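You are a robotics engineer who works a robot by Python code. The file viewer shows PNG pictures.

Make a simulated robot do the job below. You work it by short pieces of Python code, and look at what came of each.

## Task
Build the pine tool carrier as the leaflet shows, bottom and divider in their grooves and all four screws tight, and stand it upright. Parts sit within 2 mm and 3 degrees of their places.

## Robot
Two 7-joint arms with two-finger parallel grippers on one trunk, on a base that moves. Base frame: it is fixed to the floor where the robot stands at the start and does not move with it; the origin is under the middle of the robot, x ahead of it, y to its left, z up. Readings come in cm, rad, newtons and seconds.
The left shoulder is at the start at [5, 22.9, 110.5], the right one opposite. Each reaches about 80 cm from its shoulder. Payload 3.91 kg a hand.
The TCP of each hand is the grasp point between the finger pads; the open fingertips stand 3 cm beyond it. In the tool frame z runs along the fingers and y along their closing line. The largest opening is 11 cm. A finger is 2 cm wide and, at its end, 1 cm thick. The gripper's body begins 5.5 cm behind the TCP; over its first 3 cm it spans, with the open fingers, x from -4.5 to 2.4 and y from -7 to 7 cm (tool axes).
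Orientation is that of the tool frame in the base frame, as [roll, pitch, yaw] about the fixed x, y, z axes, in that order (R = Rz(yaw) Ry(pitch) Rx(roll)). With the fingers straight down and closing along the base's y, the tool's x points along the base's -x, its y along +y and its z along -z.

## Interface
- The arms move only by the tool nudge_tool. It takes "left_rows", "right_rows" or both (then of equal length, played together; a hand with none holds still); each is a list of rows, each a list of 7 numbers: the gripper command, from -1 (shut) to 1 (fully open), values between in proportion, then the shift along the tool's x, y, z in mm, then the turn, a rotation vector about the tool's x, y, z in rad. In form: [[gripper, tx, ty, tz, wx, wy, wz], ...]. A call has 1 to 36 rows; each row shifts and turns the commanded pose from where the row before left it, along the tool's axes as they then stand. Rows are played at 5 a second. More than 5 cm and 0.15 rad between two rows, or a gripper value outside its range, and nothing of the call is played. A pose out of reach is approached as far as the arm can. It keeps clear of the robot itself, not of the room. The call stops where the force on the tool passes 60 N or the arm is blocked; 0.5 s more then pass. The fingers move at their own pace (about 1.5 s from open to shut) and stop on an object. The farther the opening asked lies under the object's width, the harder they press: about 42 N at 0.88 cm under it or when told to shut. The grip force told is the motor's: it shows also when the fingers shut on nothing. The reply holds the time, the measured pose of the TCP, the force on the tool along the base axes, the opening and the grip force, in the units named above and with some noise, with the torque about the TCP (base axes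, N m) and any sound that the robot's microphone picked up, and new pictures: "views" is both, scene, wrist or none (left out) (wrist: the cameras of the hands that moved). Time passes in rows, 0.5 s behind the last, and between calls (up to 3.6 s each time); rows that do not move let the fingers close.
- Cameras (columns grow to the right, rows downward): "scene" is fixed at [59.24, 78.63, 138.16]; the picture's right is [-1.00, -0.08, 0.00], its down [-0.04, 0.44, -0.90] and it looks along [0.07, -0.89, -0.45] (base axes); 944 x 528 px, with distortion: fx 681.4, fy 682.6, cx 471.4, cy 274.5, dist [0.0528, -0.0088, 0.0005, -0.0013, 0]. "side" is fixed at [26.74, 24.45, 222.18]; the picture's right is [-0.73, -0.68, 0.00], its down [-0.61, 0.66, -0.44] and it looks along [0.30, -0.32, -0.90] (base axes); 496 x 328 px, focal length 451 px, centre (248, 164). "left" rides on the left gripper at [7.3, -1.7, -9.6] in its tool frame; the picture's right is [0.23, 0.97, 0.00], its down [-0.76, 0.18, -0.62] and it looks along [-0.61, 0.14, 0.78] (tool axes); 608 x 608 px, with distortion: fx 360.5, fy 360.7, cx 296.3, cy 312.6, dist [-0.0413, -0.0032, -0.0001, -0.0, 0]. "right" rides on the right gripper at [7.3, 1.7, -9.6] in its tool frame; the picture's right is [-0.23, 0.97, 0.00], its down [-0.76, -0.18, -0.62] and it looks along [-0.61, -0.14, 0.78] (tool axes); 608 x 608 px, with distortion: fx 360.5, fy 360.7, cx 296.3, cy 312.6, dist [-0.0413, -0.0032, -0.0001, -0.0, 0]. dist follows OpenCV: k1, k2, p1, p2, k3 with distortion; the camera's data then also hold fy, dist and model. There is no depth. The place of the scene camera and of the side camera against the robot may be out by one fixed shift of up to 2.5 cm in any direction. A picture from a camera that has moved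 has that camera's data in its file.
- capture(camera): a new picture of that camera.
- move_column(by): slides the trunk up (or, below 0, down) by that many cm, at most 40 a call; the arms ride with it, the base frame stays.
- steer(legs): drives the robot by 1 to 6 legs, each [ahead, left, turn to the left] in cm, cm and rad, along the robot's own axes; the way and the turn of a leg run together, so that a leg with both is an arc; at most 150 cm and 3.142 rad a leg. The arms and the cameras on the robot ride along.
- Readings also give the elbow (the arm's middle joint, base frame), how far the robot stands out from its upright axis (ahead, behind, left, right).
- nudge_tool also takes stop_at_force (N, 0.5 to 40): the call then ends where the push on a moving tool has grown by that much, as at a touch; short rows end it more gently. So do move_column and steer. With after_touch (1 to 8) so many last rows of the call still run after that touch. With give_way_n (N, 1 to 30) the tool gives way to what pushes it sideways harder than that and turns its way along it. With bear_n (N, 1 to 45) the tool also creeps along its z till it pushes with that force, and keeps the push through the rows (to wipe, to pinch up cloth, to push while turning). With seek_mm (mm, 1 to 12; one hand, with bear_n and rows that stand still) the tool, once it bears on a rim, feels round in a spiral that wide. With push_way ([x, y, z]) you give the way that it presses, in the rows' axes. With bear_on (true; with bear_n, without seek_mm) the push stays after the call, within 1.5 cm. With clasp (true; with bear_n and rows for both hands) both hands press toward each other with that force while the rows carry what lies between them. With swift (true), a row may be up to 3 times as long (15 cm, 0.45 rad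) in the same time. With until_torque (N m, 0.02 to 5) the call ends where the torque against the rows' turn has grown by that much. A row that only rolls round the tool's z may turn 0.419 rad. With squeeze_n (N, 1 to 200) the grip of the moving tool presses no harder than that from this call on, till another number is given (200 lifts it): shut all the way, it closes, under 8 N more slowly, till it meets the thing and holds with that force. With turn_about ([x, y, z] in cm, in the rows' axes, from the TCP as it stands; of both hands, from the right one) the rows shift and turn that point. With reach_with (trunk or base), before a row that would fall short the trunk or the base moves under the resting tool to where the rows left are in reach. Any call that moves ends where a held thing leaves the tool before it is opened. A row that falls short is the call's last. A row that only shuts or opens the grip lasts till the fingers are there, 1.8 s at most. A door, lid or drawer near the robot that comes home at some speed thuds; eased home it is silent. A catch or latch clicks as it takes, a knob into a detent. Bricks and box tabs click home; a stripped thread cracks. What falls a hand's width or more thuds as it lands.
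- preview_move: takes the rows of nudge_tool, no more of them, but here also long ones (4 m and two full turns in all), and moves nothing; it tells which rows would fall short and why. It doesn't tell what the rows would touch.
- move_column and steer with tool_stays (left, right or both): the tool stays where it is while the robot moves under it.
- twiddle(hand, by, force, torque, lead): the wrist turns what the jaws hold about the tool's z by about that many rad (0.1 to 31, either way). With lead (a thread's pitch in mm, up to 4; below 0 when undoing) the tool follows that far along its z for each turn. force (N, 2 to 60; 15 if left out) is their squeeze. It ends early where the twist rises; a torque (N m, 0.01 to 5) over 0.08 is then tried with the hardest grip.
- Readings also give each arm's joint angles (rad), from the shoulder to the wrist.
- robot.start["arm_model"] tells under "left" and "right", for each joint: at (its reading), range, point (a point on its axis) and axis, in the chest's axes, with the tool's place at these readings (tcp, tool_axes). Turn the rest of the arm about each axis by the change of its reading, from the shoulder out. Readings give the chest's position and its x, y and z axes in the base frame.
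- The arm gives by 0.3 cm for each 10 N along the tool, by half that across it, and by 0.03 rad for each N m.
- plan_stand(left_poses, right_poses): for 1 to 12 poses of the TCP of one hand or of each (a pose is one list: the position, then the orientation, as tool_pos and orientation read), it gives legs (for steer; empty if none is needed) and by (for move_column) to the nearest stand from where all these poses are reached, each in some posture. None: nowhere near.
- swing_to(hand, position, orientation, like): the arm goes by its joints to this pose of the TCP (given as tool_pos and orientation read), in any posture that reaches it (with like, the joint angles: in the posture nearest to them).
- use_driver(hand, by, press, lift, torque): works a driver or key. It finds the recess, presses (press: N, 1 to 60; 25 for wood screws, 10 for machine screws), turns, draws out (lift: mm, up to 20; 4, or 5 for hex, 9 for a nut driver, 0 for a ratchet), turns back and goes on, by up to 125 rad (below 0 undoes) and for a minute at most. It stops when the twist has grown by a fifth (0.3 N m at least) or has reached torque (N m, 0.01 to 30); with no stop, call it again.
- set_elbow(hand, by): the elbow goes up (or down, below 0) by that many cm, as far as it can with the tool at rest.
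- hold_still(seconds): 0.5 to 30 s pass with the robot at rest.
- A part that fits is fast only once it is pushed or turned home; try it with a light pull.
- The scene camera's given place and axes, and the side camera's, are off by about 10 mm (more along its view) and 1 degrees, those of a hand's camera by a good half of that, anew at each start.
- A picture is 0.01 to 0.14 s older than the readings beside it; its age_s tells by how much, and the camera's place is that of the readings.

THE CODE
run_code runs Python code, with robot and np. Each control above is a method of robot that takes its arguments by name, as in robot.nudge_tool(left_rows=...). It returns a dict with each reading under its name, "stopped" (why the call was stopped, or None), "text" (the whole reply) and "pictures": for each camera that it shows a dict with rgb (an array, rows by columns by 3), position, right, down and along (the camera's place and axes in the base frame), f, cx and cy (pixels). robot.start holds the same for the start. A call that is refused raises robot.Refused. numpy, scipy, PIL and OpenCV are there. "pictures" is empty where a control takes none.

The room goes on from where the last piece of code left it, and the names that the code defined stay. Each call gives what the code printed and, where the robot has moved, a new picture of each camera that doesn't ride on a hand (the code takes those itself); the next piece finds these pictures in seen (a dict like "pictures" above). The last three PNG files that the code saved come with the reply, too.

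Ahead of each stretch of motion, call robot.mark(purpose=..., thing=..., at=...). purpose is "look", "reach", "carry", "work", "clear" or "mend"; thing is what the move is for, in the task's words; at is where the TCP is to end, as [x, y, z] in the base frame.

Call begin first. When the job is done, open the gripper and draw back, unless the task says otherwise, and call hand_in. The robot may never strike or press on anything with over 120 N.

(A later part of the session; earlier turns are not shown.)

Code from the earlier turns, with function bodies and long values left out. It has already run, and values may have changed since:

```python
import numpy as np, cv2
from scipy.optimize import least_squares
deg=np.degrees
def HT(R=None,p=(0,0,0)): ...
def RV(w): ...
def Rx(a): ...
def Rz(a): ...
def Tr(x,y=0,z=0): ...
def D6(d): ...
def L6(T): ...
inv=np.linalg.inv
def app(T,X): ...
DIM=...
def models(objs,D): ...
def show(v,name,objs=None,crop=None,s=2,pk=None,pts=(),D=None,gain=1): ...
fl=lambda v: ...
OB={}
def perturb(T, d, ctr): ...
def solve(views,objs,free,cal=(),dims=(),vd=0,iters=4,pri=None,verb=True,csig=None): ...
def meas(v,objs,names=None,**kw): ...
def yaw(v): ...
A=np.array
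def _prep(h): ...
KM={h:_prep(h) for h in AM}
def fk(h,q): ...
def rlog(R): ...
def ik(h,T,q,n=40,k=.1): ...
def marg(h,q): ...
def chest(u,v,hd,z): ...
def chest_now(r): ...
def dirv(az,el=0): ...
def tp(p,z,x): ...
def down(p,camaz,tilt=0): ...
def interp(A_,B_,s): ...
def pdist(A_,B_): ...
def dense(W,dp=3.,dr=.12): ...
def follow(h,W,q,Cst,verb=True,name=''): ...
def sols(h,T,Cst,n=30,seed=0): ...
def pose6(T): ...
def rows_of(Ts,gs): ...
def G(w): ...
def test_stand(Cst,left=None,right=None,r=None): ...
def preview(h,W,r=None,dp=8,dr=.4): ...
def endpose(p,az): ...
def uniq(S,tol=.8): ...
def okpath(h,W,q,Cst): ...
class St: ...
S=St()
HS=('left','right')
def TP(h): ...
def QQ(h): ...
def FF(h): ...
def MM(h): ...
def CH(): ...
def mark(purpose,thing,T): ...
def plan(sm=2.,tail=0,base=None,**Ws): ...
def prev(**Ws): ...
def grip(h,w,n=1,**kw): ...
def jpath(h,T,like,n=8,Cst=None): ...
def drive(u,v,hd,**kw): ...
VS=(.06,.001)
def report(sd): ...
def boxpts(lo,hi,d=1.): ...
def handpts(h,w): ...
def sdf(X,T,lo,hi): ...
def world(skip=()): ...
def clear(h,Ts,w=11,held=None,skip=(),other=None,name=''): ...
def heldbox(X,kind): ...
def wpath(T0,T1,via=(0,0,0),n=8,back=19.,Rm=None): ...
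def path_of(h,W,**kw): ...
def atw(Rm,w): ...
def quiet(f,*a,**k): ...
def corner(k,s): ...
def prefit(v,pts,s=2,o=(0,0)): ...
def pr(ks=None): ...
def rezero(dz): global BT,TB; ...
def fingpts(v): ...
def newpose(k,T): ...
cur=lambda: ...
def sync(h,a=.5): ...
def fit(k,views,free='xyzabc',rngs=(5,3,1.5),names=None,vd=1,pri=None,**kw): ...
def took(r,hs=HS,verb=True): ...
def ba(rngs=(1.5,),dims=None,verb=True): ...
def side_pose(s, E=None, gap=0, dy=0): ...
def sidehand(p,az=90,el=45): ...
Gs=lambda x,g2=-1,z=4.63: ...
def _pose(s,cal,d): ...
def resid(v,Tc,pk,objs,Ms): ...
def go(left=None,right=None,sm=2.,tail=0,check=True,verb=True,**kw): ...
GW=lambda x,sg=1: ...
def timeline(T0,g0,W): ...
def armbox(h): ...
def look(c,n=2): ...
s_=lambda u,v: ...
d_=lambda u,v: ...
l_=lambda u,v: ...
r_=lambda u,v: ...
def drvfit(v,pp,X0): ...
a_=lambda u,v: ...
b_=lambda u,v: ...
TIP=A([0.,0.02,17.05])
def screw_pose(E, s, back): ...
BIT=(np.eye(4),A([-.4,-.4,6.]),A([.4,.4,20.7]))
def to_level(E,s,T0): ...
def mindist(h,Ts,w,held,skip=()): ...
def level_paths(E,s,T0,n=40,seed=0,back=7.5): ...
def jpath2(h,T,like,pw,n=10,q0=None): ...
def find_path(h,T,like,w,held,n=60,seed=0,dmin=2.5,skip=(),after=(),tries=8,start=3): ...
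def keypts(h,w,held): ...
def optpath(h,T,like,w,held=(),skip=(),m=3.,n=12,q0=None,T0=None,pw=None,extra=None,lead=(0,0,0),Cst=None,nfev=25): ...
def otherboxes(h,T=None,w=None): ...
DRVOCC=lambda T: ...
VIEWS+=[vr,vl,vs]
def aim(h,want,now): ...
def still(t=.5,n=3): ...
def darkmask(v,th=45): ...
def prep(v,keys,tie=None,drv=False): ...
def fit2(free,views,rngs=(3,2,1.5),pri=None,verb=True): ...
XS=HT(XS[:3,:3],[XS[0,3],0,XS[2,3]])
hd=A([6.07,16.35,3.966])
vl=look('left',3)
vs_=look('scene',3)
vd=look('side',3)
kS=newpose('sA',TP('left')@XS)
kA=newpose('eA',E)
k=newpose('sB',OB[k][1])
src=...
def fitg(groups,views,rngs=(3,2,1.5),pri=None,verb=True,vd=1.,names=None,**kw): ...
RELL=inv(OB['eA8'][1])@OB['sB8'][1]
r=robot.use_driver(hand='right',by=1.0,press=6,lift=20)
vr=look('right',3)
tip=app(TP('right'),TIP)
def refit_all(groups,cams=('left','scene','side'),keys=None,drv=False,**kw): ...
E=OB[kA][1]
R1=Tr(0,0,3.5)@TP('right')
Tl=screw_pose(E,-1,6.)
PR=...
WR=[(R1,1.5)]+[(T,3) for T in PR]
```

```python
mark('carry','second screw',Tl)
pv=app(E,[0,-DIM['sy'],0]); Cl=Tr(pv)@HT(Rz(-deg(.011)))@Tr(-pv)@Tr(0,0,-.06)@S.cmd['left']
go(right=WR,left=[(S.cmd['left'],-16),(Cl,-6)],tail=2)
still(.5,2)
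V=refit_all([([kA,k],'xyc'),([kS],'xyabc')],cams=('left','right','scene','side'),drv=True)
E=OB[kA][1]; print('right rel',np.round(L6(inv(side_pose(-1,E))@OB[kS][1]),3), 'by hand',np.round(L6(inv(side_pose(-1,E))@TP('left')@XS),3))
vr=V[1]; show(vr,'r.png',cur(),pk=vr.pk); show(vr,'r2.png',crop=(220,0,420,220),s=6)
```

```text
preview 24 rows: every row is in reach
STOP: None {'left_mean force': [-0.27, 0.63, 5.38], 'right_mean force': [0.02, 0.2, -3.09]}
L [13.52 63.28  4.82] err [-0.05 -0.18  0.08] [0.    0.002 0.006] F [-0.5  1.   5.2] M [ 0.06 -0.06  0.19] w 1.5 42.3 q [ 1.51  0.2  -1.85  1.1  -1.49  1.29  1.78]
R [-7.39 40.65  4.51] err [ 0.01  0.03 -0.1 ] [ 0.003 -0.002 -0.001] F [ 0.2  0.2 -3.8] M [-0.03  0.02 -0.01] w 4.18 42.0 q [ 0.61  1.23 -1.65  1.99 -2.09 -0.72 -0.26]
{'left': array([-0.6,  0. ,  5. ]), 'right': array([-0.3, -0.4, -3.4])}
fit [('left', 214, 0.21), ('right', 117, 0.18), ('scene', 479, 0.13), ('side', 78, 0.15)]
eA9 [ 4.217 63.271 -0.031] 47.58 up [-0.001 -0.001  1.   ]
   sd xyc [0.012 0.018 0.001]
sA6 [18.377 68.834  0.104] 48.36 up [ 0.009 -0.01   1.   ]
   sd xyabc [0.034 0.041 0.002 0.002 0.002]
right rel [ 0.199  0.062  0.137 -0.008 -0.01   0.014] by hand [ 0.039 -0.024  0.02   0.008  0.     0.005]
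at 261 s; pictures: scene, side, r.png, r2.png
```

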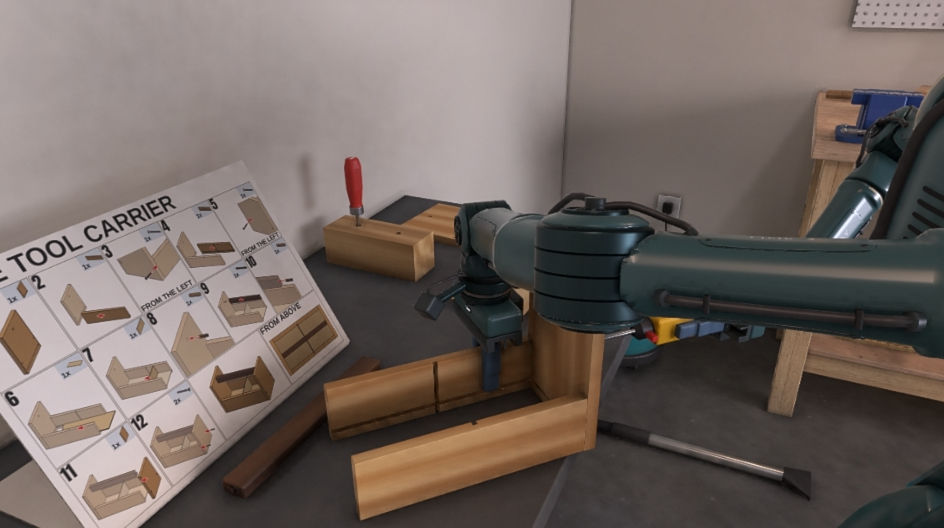

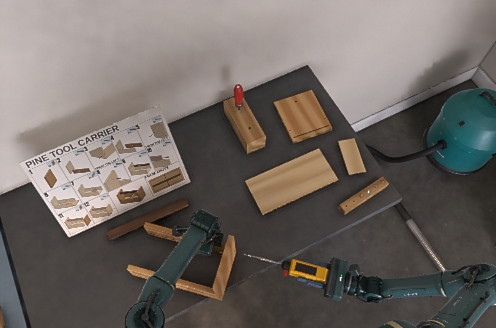

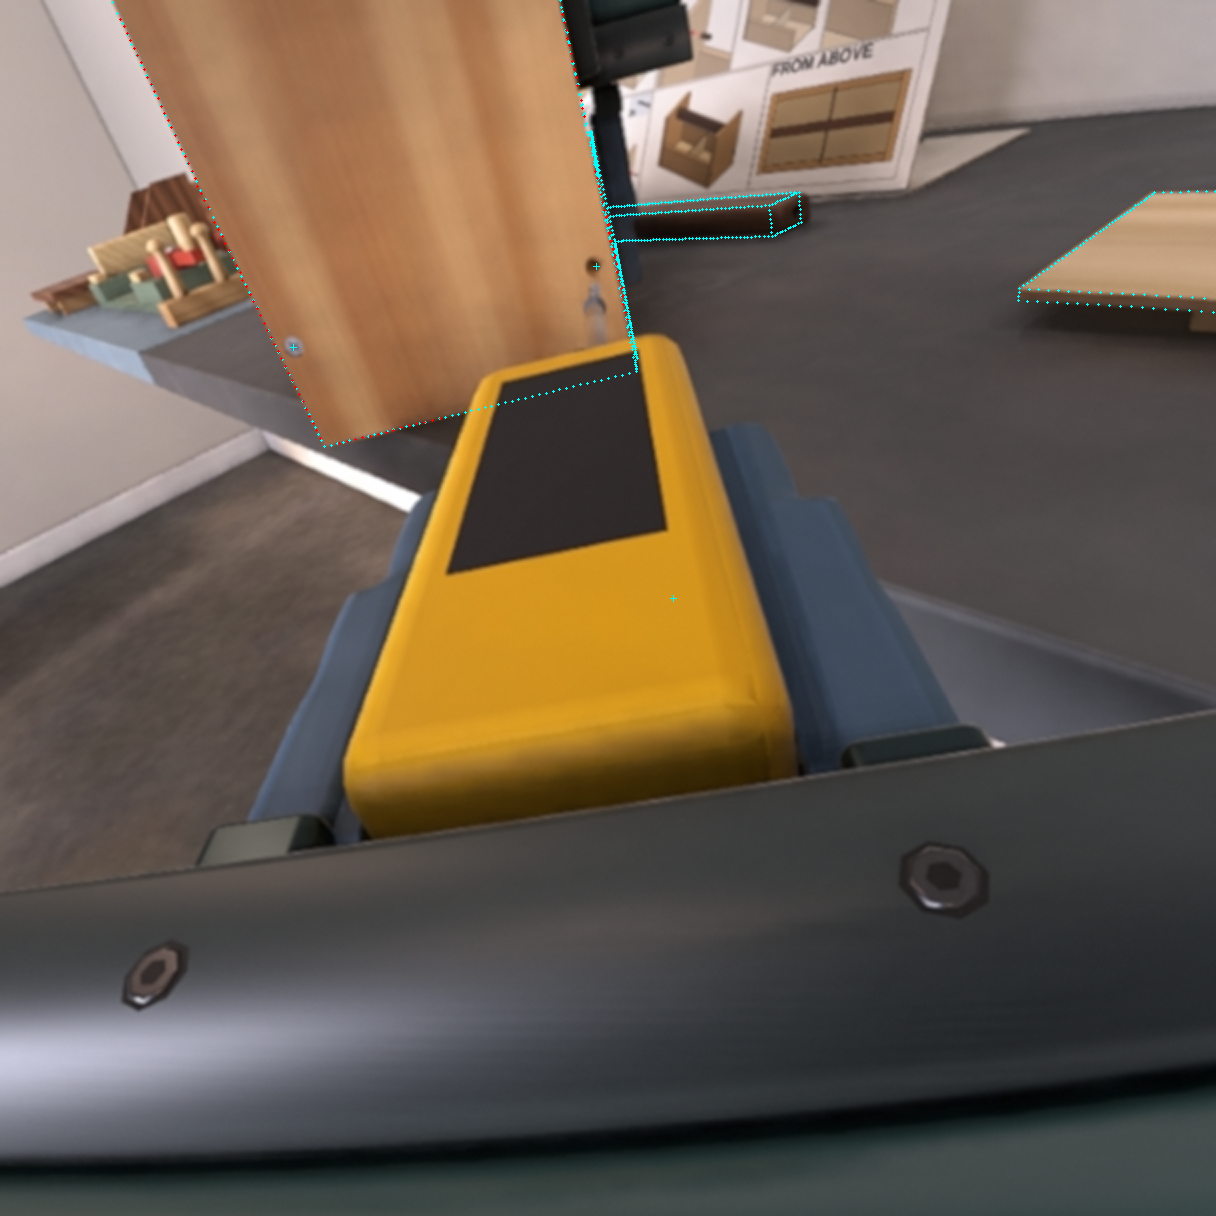

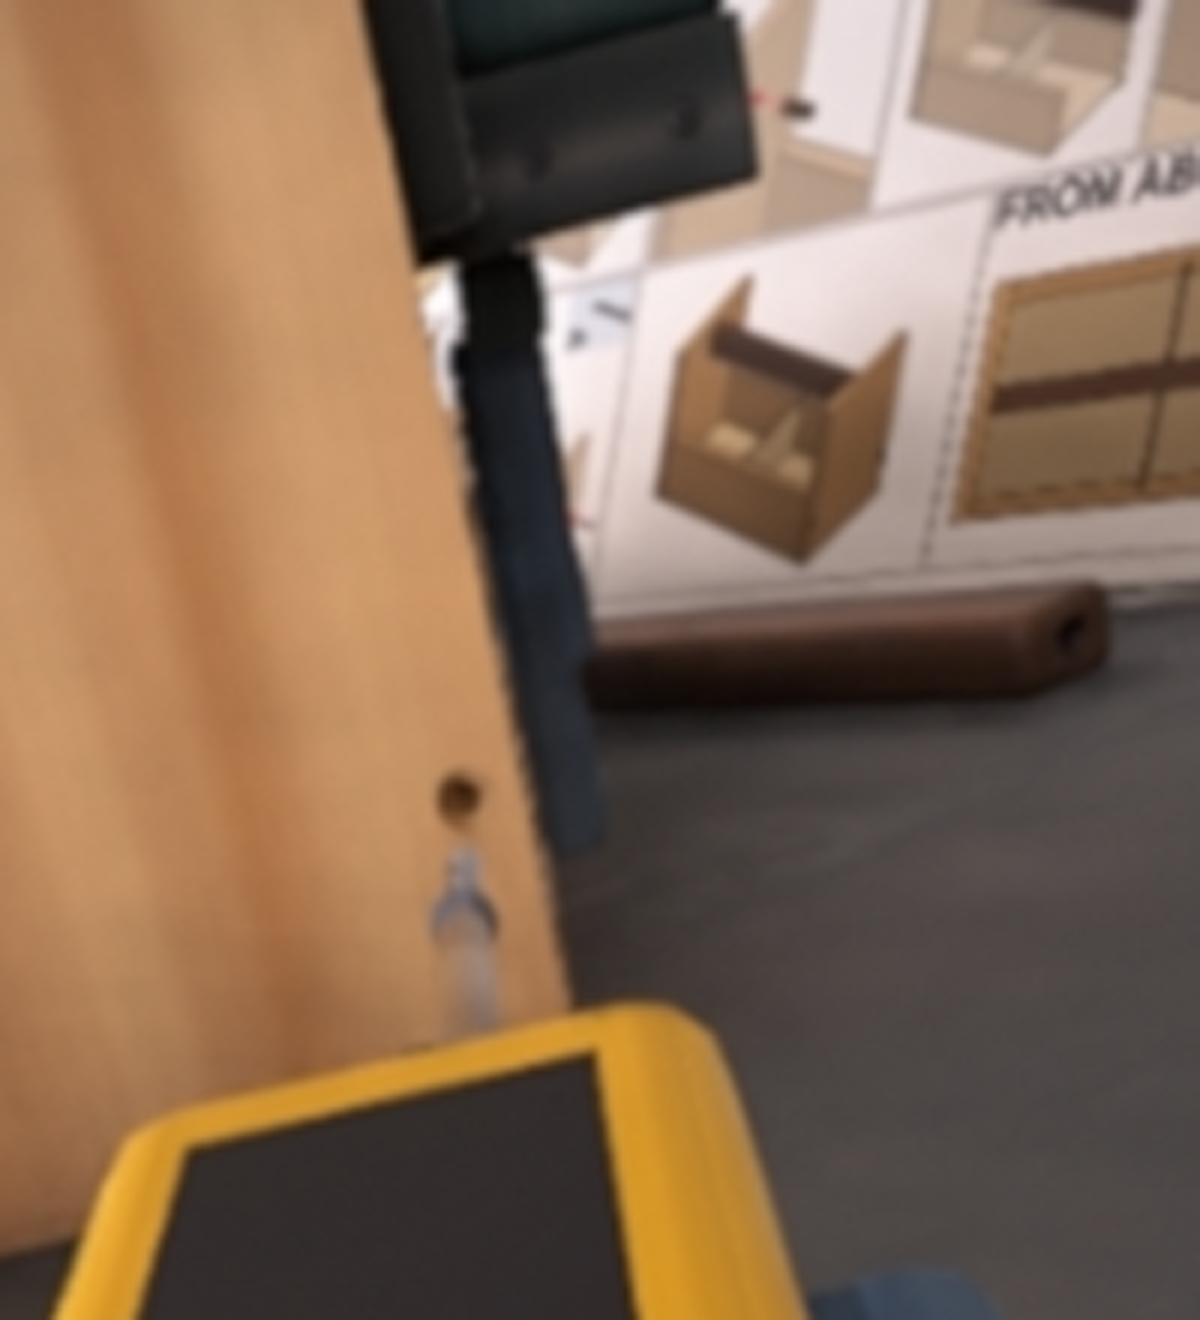

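```python
for dof in('xyc','xyabc','xyzabc'):
    T=TP('left')@XS; OB[kS]=('side',HT(Rz(yaw(T[:3,0])),[T[0,3],T[1,3],.02]))
    for v in V: v.d[:]=0
    fitg([([kA,k],'xyc'),([kS],dof)],V)
    E=OB[kA][1]; R_=inv(side_pose(-1,E))@OB[kS][1]; h_=A([-DIM['L']/2,0,DIM['sh']])
    print(dof,'right rel',np.round(L6(R_),3),'hole off',np.round(app(R_,h_)-h_,3),[np.round(v.d,3) for v in V[:2]])
R_=inv(side_pose(-1,E))@TP('left')@XS; print('hand: hole off',np.round(app(R_,h_)-h_,3))
show(V[0],'l.png',cur(),pk=V[0].pk); show(V[2],'s.png',cur(),crop=(300,280,620,528),s=4,pk=V[2].pk)
```

```text
fit [('left', 355, 0.2), ('right', 107, 0.2), ('scene', 473, 0.12), ('side', 84, 0.15)]
eA9 [ 4.205 63.285 -0.031] 47.52 up [-0.001 -0.001  1.   ]
   sd xyc [0.012 0.019 0.001]
sA6 [18.383 68.702  0.02 ] 47.84 up [0. 0. 1.]
   sd xyc [0.037 0.042 0.001]
xyc right rel [ 0.111 -0.034  0.053  0.001 -0.001  0.006] hole off [ 0.108 -0.117  0.041] [array([ 0.063, -0.006, -0.013, -0.004,  0.   , -0.   ]), array([ 0.018, -0.007, -0.043,  0.   ,  0.001, -0.   ])]
fit [('left', 364, 0.09), ('right', 107, 0.21), ('scene', 471, 0.15), ('side', 82, 0.15)]
eA9 [ 4.216 63.258 -0.031] 47.6 up [-0.001 -0.001  1.   ]
   sd xyc [0.011 0.018 0.001]
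sA6 [18.361 68.723  0.02 ] 47.81 up [0.    0.007 1.   ]
   sd xyabc [0.037 0.044 0.002 0.002 0.002]
xyabc right rel [ 0.114  0.003  0.053  0.009 -0.001  0.004] hole off [ 0.109 -0.088  0.037] [array([ 0.128, -0.016, -0.071, -0.   ,  0.001,  0.   ]), array([ 0.016,  0.015, -0.058,  0.   ,  0.001, -0.   ])]
fit [('left', 364, 0.09), ('right', 107, 0.21), ('scene', 471, 0.15), ('side', 82, 0.15)]
eA9 [ 4.216 63.258 -0.031] 47.6 up [-0.001 -0.001  1.   ]
   sd xyc [0.012 0.019 0.001]
sA6 [18.361 68.723  0.019] 47.81 up [0.    0.007 1.   ]
   sd xyzabc [0.038 0.047 0.018 0.002 0.002 0.002]
xyzabc right rel [ 0.114  0.002  0.052  0.009 -0.001  0.004] hole off [ 0.109 -0.088  0.037] [array([ 0.128, -0.016, -0.071,  0.   ,  0.001,  0.   ]), array([ 0.016,  0.015, -0.058,  0.   ,  0.001, -0.   ])]
hand: hole off [ 0.048 -0.118  0.021]
at 261 s; pictures: l.png, s.png
```

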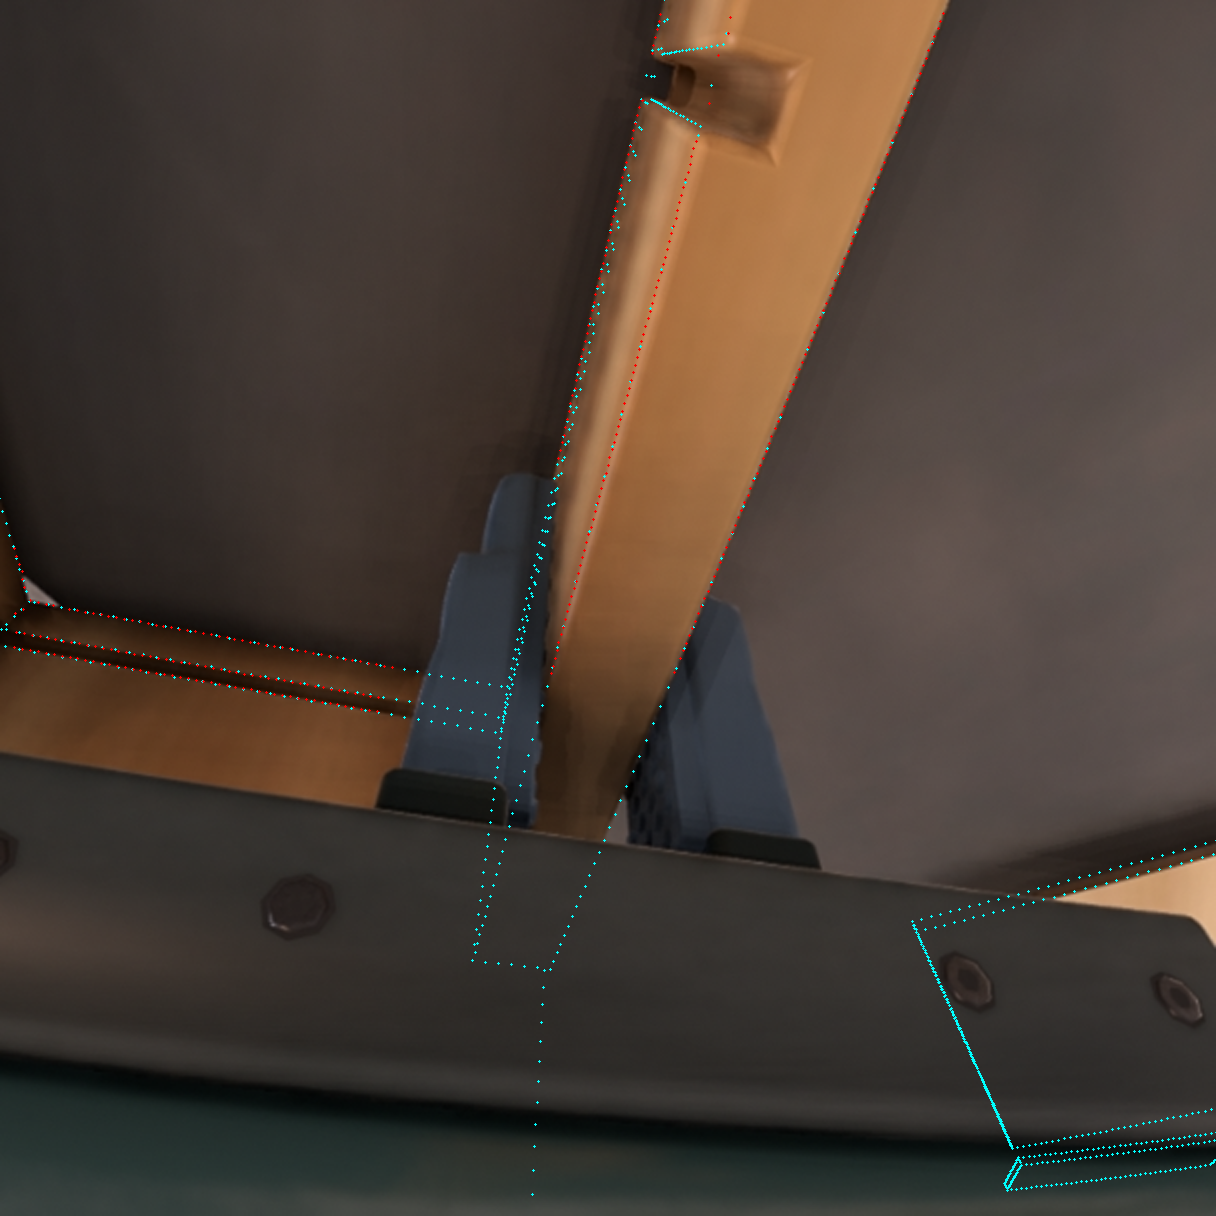

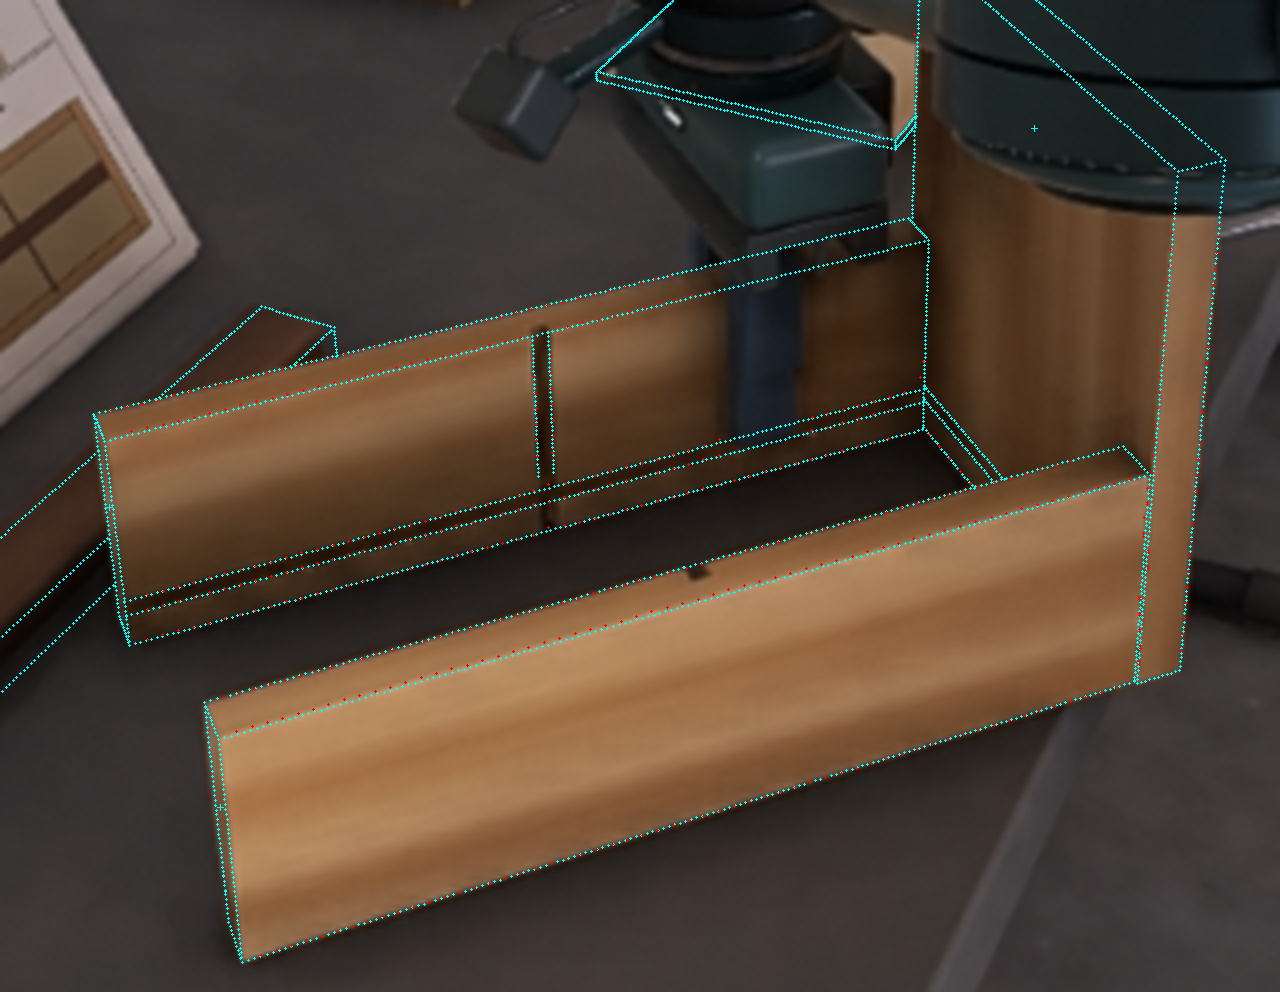

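```python
vr=V[1]; Tv=vr.tool@D6(vr.d)
print('point px',vr.proj(app(Tv,TIP+[0,0,3.3])),'hole px',vr.proj(app(E,[-1.47,-DIM['sy'],DIM['sh']])))
want=screw_pose(E,-1,3.3+.45); Cr=aim('right',want,Tv)
pv=app(OB[kS][1],[0,0,0]); M=OB[kS][1]@Tr(0,.06,0)@HT(Rx(-deg(.009)))@inv(OB[kS][1]); Cl=M@S.cmd['left']
mark('carry','second screw',want)
go(right=[(Cr,.6)],left=[(Cl,-3)],tail=2,sm=1.5)
still(.5,2)
V=refit_all([([kA,k],'xyc'),([kS],'xyabc')],cams=('left','right','scene','side'),drv=True)
E=OB[kA][1]; R_=inv(side_pose(-1,E))@OB[kS][1]; print('right rel',np.round(L6(R_),3),'hole off',np.round(app(R_,h_)-h_,3))
R_=inv(side_pose(-1,E))@TP('left')@XS; print('hand: hole off',np.round(app(R_,h_)-h_,3))
vr=V[1]; Tv=vr.tool@D6(vr.d); H_=app(E,[-1.47,-DIM['sy'],DIM['sh']]); print('hole from point',np.round(app(inv(Tv),H_)-TIP-[0,0,3.3],2), np.round(rlog(inv(Tv)[:3,:3]@want[:3,:3]),3))
show(vr,'r2.png',crop=(260,110,340,190),s=12,pts=[H_,app(Tv,TIP+[0,0,3.3])])
```

```text
point px [[296.862 140.314]] hole px [[297.6   132.637]]
preview 6 rows: every row is in reach
STOP: None {'left_mean force': [0.63, 0.39, 4.87], 'right_mean force': [0.26, 0.28, -3.11]}
L [13.53 63.33  4.81] err [ 0.04 -0.2   0.07] [0.001 0.002 0.   ] F [1.9 1.1 5. ] M [ 0.01  0.03 -0.01] w 1.5 41.8 q [ 1.51  0.21 -1.85  1.11 -1.5   1.28  1.78]
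R [-5.8  42.39  4.52] err [ 0.04  0.1  -0.15] [ 0.005 -0.005  0.003] F [-0.5  0.9 -2.9] M [-0.06  0.02 -0.01] w 4.18 41.4 q [ 0.62  1.17 -1.62  1.98 -2.04 -0.66 -0.3 ]
{'left': array([1.5, 0.9, 5.4]), 'right': array([ 0. ,  0.3, -3. ])}
fit [('left', 364, 0.09), ('right', 116, 0.24), ('scene', 475, 0.15), ('side', 77, 0.13)]
eA9 [ 4.219 63.251 -0.031] 47.63 up [-0.001 -0.001  1.   ]
   sd xyc [0.011 0.018 0.001]
sA6 [18.419 68.707  0.019] 47.5 up [-0.    -0.001  1.   ]
   sd xyabc [0.029 0.035 0.002 0.002 0.002]
right rel [ 0.141 -0.051  0.052  0.001 -0.001 -0.002] hole off [ 0.137 -0.023  0.041]
hand: hole off [ 0.102 -0.059  0.005]
hole from point [-0.04  0.11  0.4 ] [ 0.002 -0.004  0.   ]
at 264 s; pictures: scene, side, r2.png
```

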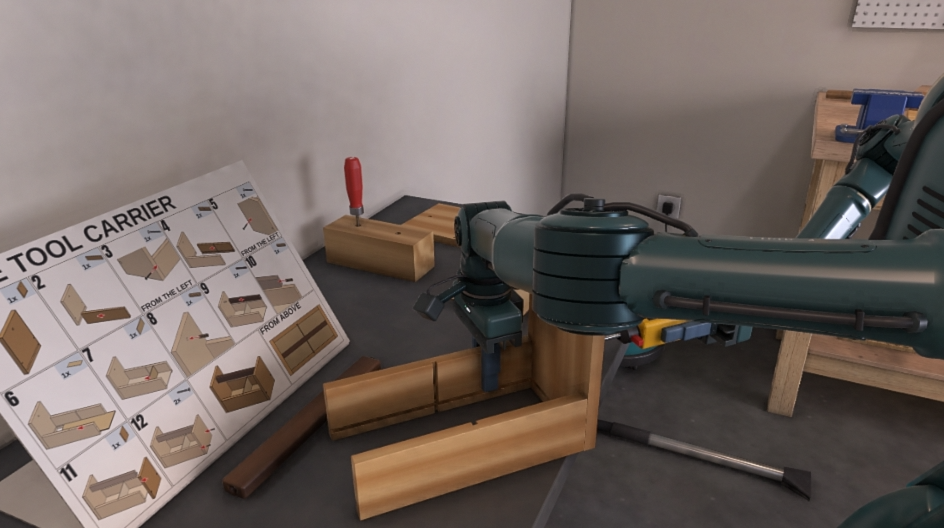

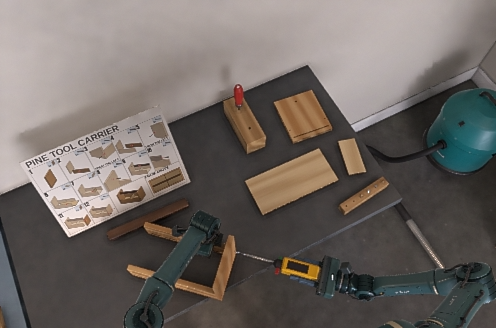

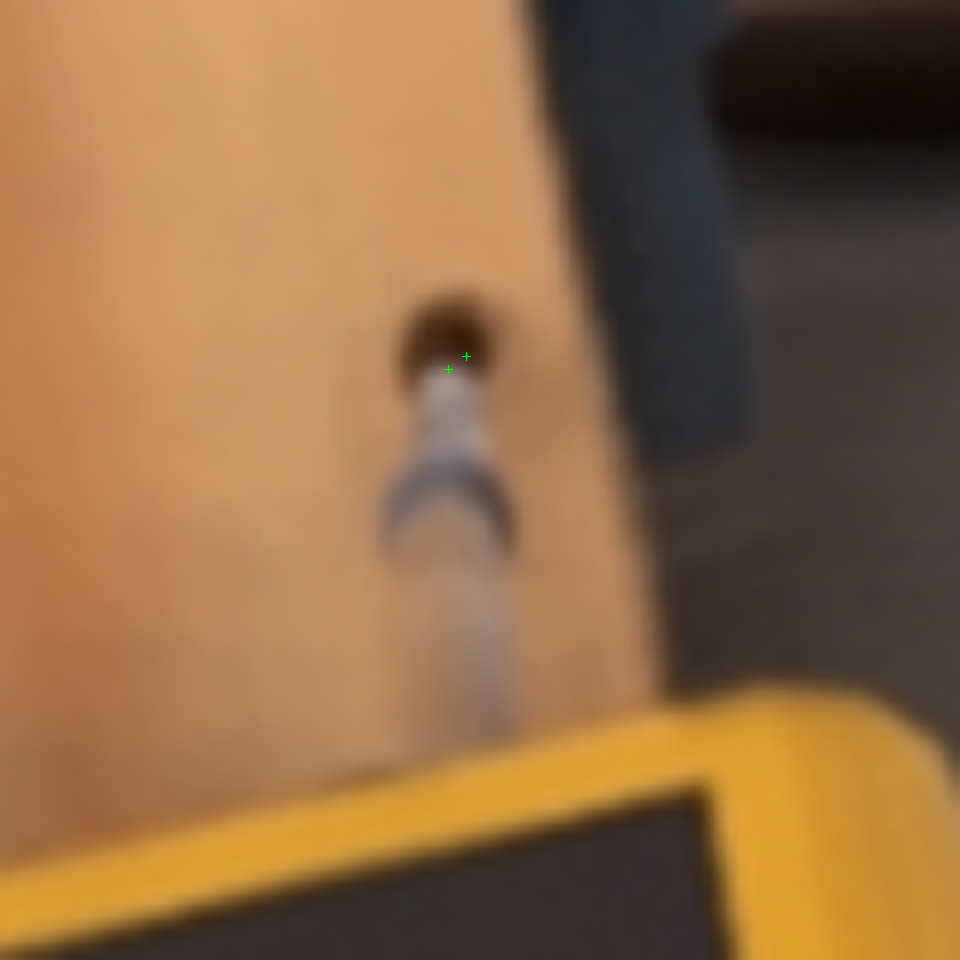

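```python
mark('work','second screw',screw_pose(E,-1,-.3)); T0=TP('right')
r=robot.use_driver(hand='right',by=125,press=25,lift=15); S.cmd.pop('right'); took(r); S.cmd['right']=TP('right')
print([l for l in r['text'].split('\n') if not l.startswith(('left','right','chest','robot'))])
print('advance',np.round(L6(inv(T0)@TP('right')),3))
V=refit_all([([kA,k],'xyzabc'),([kS],'xyzabc')],cams=('left','right','scene','side'),drv=True,rngs=(6,4,2,1.5))
E=OB[kA][1]; R_=inv(side_pose(-1,E))@OB[kS][1]; print('right rel',np.round(L6(R_),3),'hole off',np.round(app(R_,h_)-h_,3))
vr=V[1]; Tv=vr.tool@D6(vr.d); H_=app(E,[-1.47,-DIM['sy'],DIM['sh']]); print('hole from tip',np.round(app(inv(Tv),H_)-TIP,2))
show(vr,'r2.png',crop=(240,100,360,200),s=8);show(V[2],'s.png',cur(),crop=(300,280,620,528),s=4)
```

```text
STOP: the driver has come to a stand: the screw is home, or wants a harder push {'turned': 0.0}
L [13.74 63.76  4.97] err [0.25 0.23 0.23] [0.012 0.006 0.004] F [6.5 8.2 4.6] M [ 0.2   0.35 -0.1 ] w 1.5 42.7 q [ 1.51  0.21 -1.85  1.1  -1.49  1.29  1.77]
R [-3.   45.49  4.6 ]  F [-5.  -4.  -3.3] M [-0.05 -0.17  0.1 ] w 4.18 41.6 q [ 0.61  1.05 -1.54  1.93 -1.96 -0.58 -0.4 ]
['clock: 294.6', 'trunk travel left (down, up): [-38.8, 11.5]', 'stands out: [61.2, 29.5, 34.6, 55.1]', 'turned: 0.0', 'stopped: the driver has come to a stand: the screw is home, or wants a harder push']
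advance [ 0.06  -0.019  4.187 -0.003  0.009 -0.039]
fit [('left', 360, 0.09), ('right', 120, 0.08), ('scene', 467, 0.17), ('side', 77, 0.19)]
eA9 [ 4.43  63.641 -0.025] 47.65 up [-0.004 -0.001  1.   ]
   sd xyzabc [0.016 0.03  0.027 0.002 0.001 0.002]
sA6 [18.568 69.034 -0.097] 47.61 up [-0.001  0.022  1.   ]
   sd xyzabc [0.039 0.05  0.025 0.002 0.002 0.002]
right rel [ 0.052 -0.051 -0.024  0.023 -0.003 -0.001] hole off [ 0.039 -0.148 -0.062]
hole from tip [-0.13 -0.   -0.09]
at 295 s; pictures: scene, side, r2.png, s.png
```

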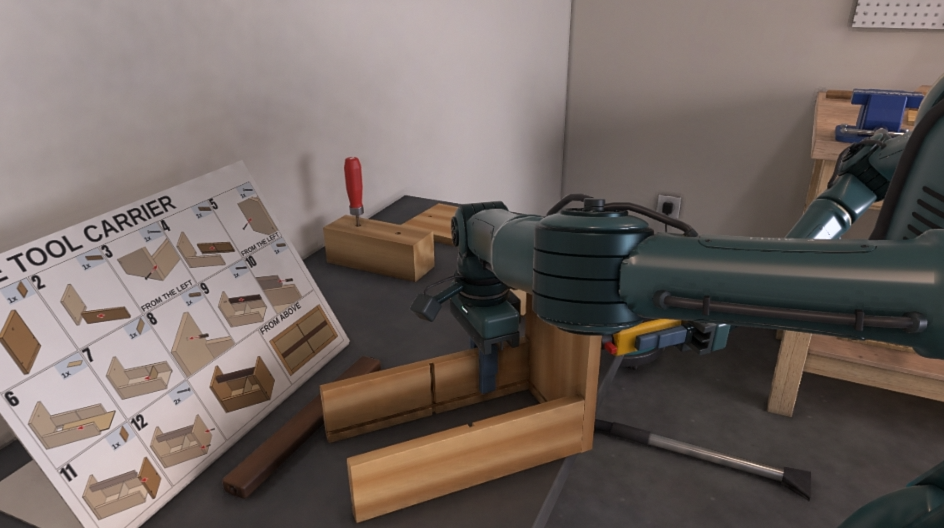

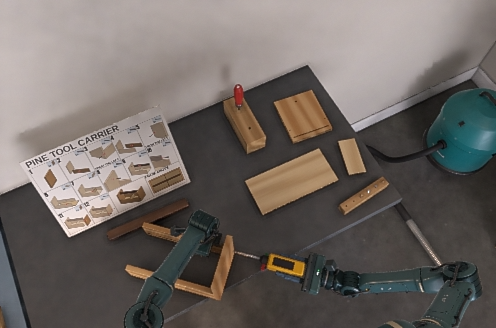

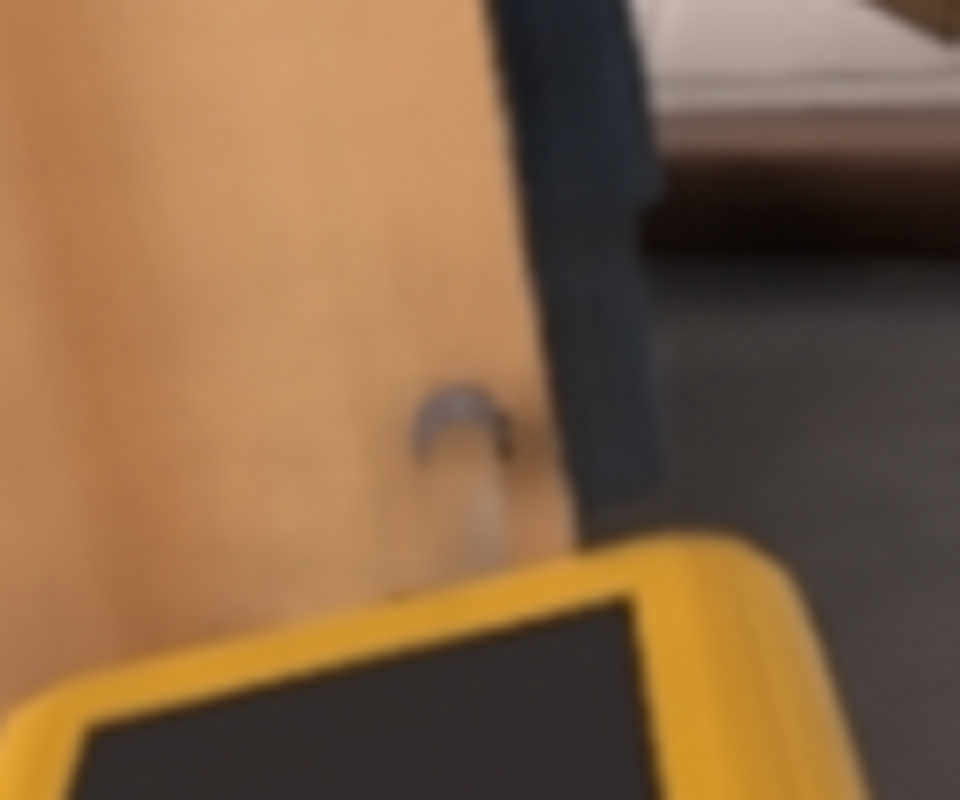

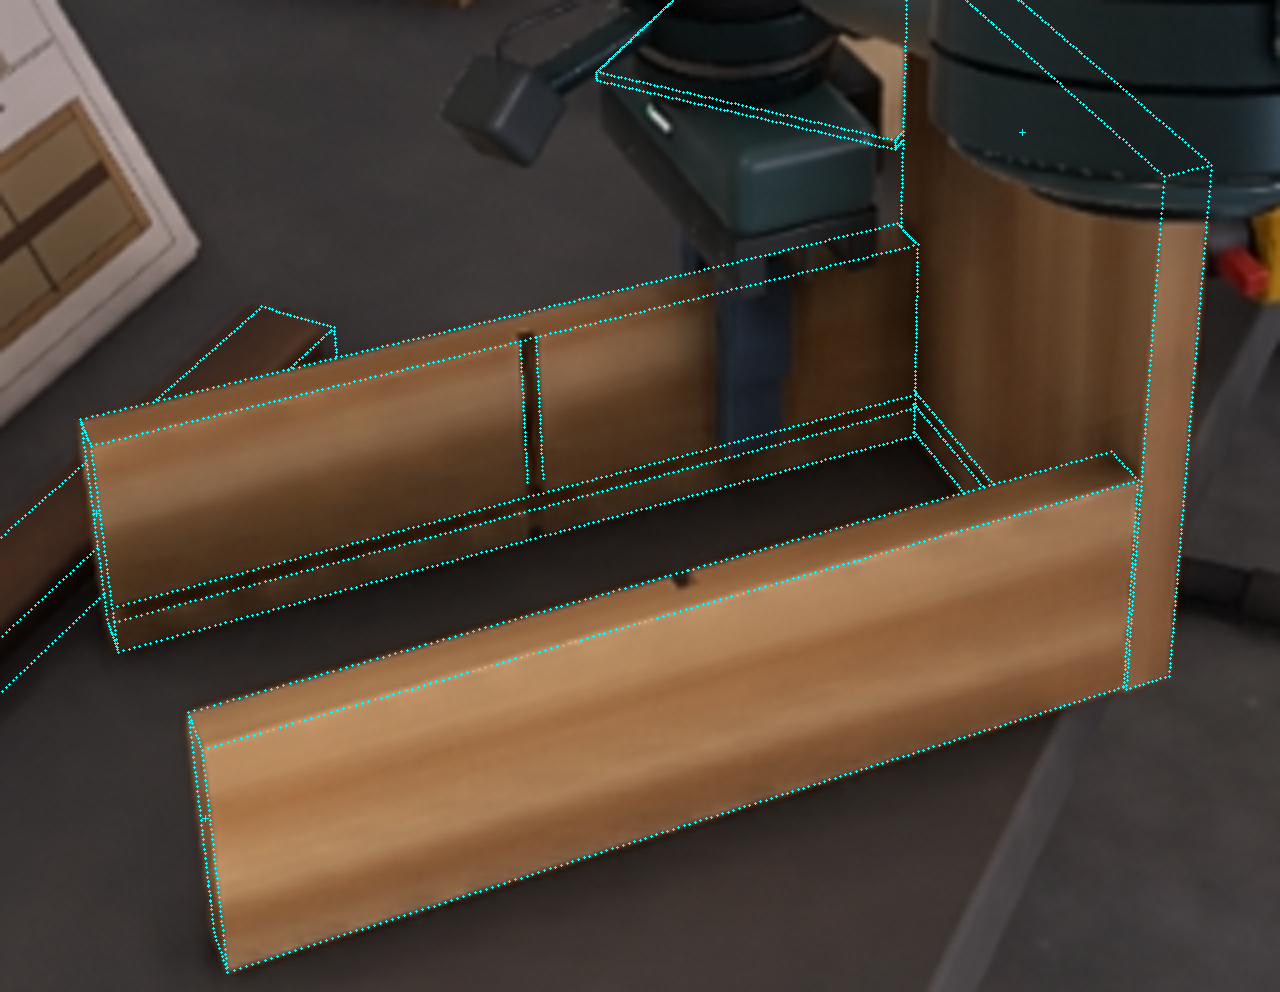

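```python
print(len(VIEWS),[(i,v.c,np.round(v.T[:3,3]).astype(int).tolist()) for i,v in enumerate(VIEWS)])
vr=V[1]; show(vr,'r.png',crop=(400,40,608,240),s=6,gain=1.8)
show(V[2],'s.png',crop=(430,190,690,330),s=6,gain=1.5)
show(V[3],'d.png',s=3.5)
for h in HS: print(h,np.round(KM[h]['lim'],2).tolist())
```

```text
35 [(0, 'scene', [-16, 131, 55]), (1, 'side', [-26, 70, 138]), (2, 'left', [-8, 40, 35]), (3, 'right', [-12, 18, 43]), (4, 'left', [0, 50, 42]), (5, 'right', [-11, 31, 50]), (6, 'left', [-17, 69, 3]), (7, 'right', [17, 64, 18]), (8, 'right', [3, 39, 35]), (9, 'scene', [-16, 131, 55]), (10, 'side', [-26, 70, 138]), (11, 'right', [3, 39, 35]), (12, 'scene', [-16, 131, 55]), (13, 'right', [0, 68, 25]), (14, 'scene', [-16, 131, 55]), (15, 'left', [3, 93, 37]), (16, 'right', [10, 39, 17]), (17, 'scene', [-16, 131, 55]), (18, 'left', [3, 93, 37]), (19, 'right', [13, 38, 37]), (20, 'left', [12, 61, 40]), (21, 'left', [16, 65, 15]), (22, 'scene', [-16, 131, 55]), (23, 'right', [8, 28, 34]), (24, 'left', [12, 74, 39]), (25, 'scene', [-16, 131, 55]), (26, 'left', [20, 74, 39]), (27, 'right', [28, 47, 17]), (28, 'right', [13, 43, 35]), (29, 'left', [18, 66, 38]), (30, 'right', [49, 33, 38]), (31, 'left', [20, 82, 35]), (32, 'right', [-23, 41, 11]), (33, 'left', [8, 80, 15]), (34, 'scene', [-16, 131, 55])]
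left [[-1.15, 2.97], [-0.4, 2.57], [-2.57, 2.57], [0.03, 2.51], [-2.86, 2.86], [-2.01, 2.01], [-3.0, 3.0]]
right [[-1.15, 2.97], [-0.4, 2.57], [-2.57, 2.57], [0.03, 2.51], [-2.86, 2.86], [-2.01, 2.01], [-3.0, 3.0]]
at 295 s; pictures: r.png, s.png, d.png
```

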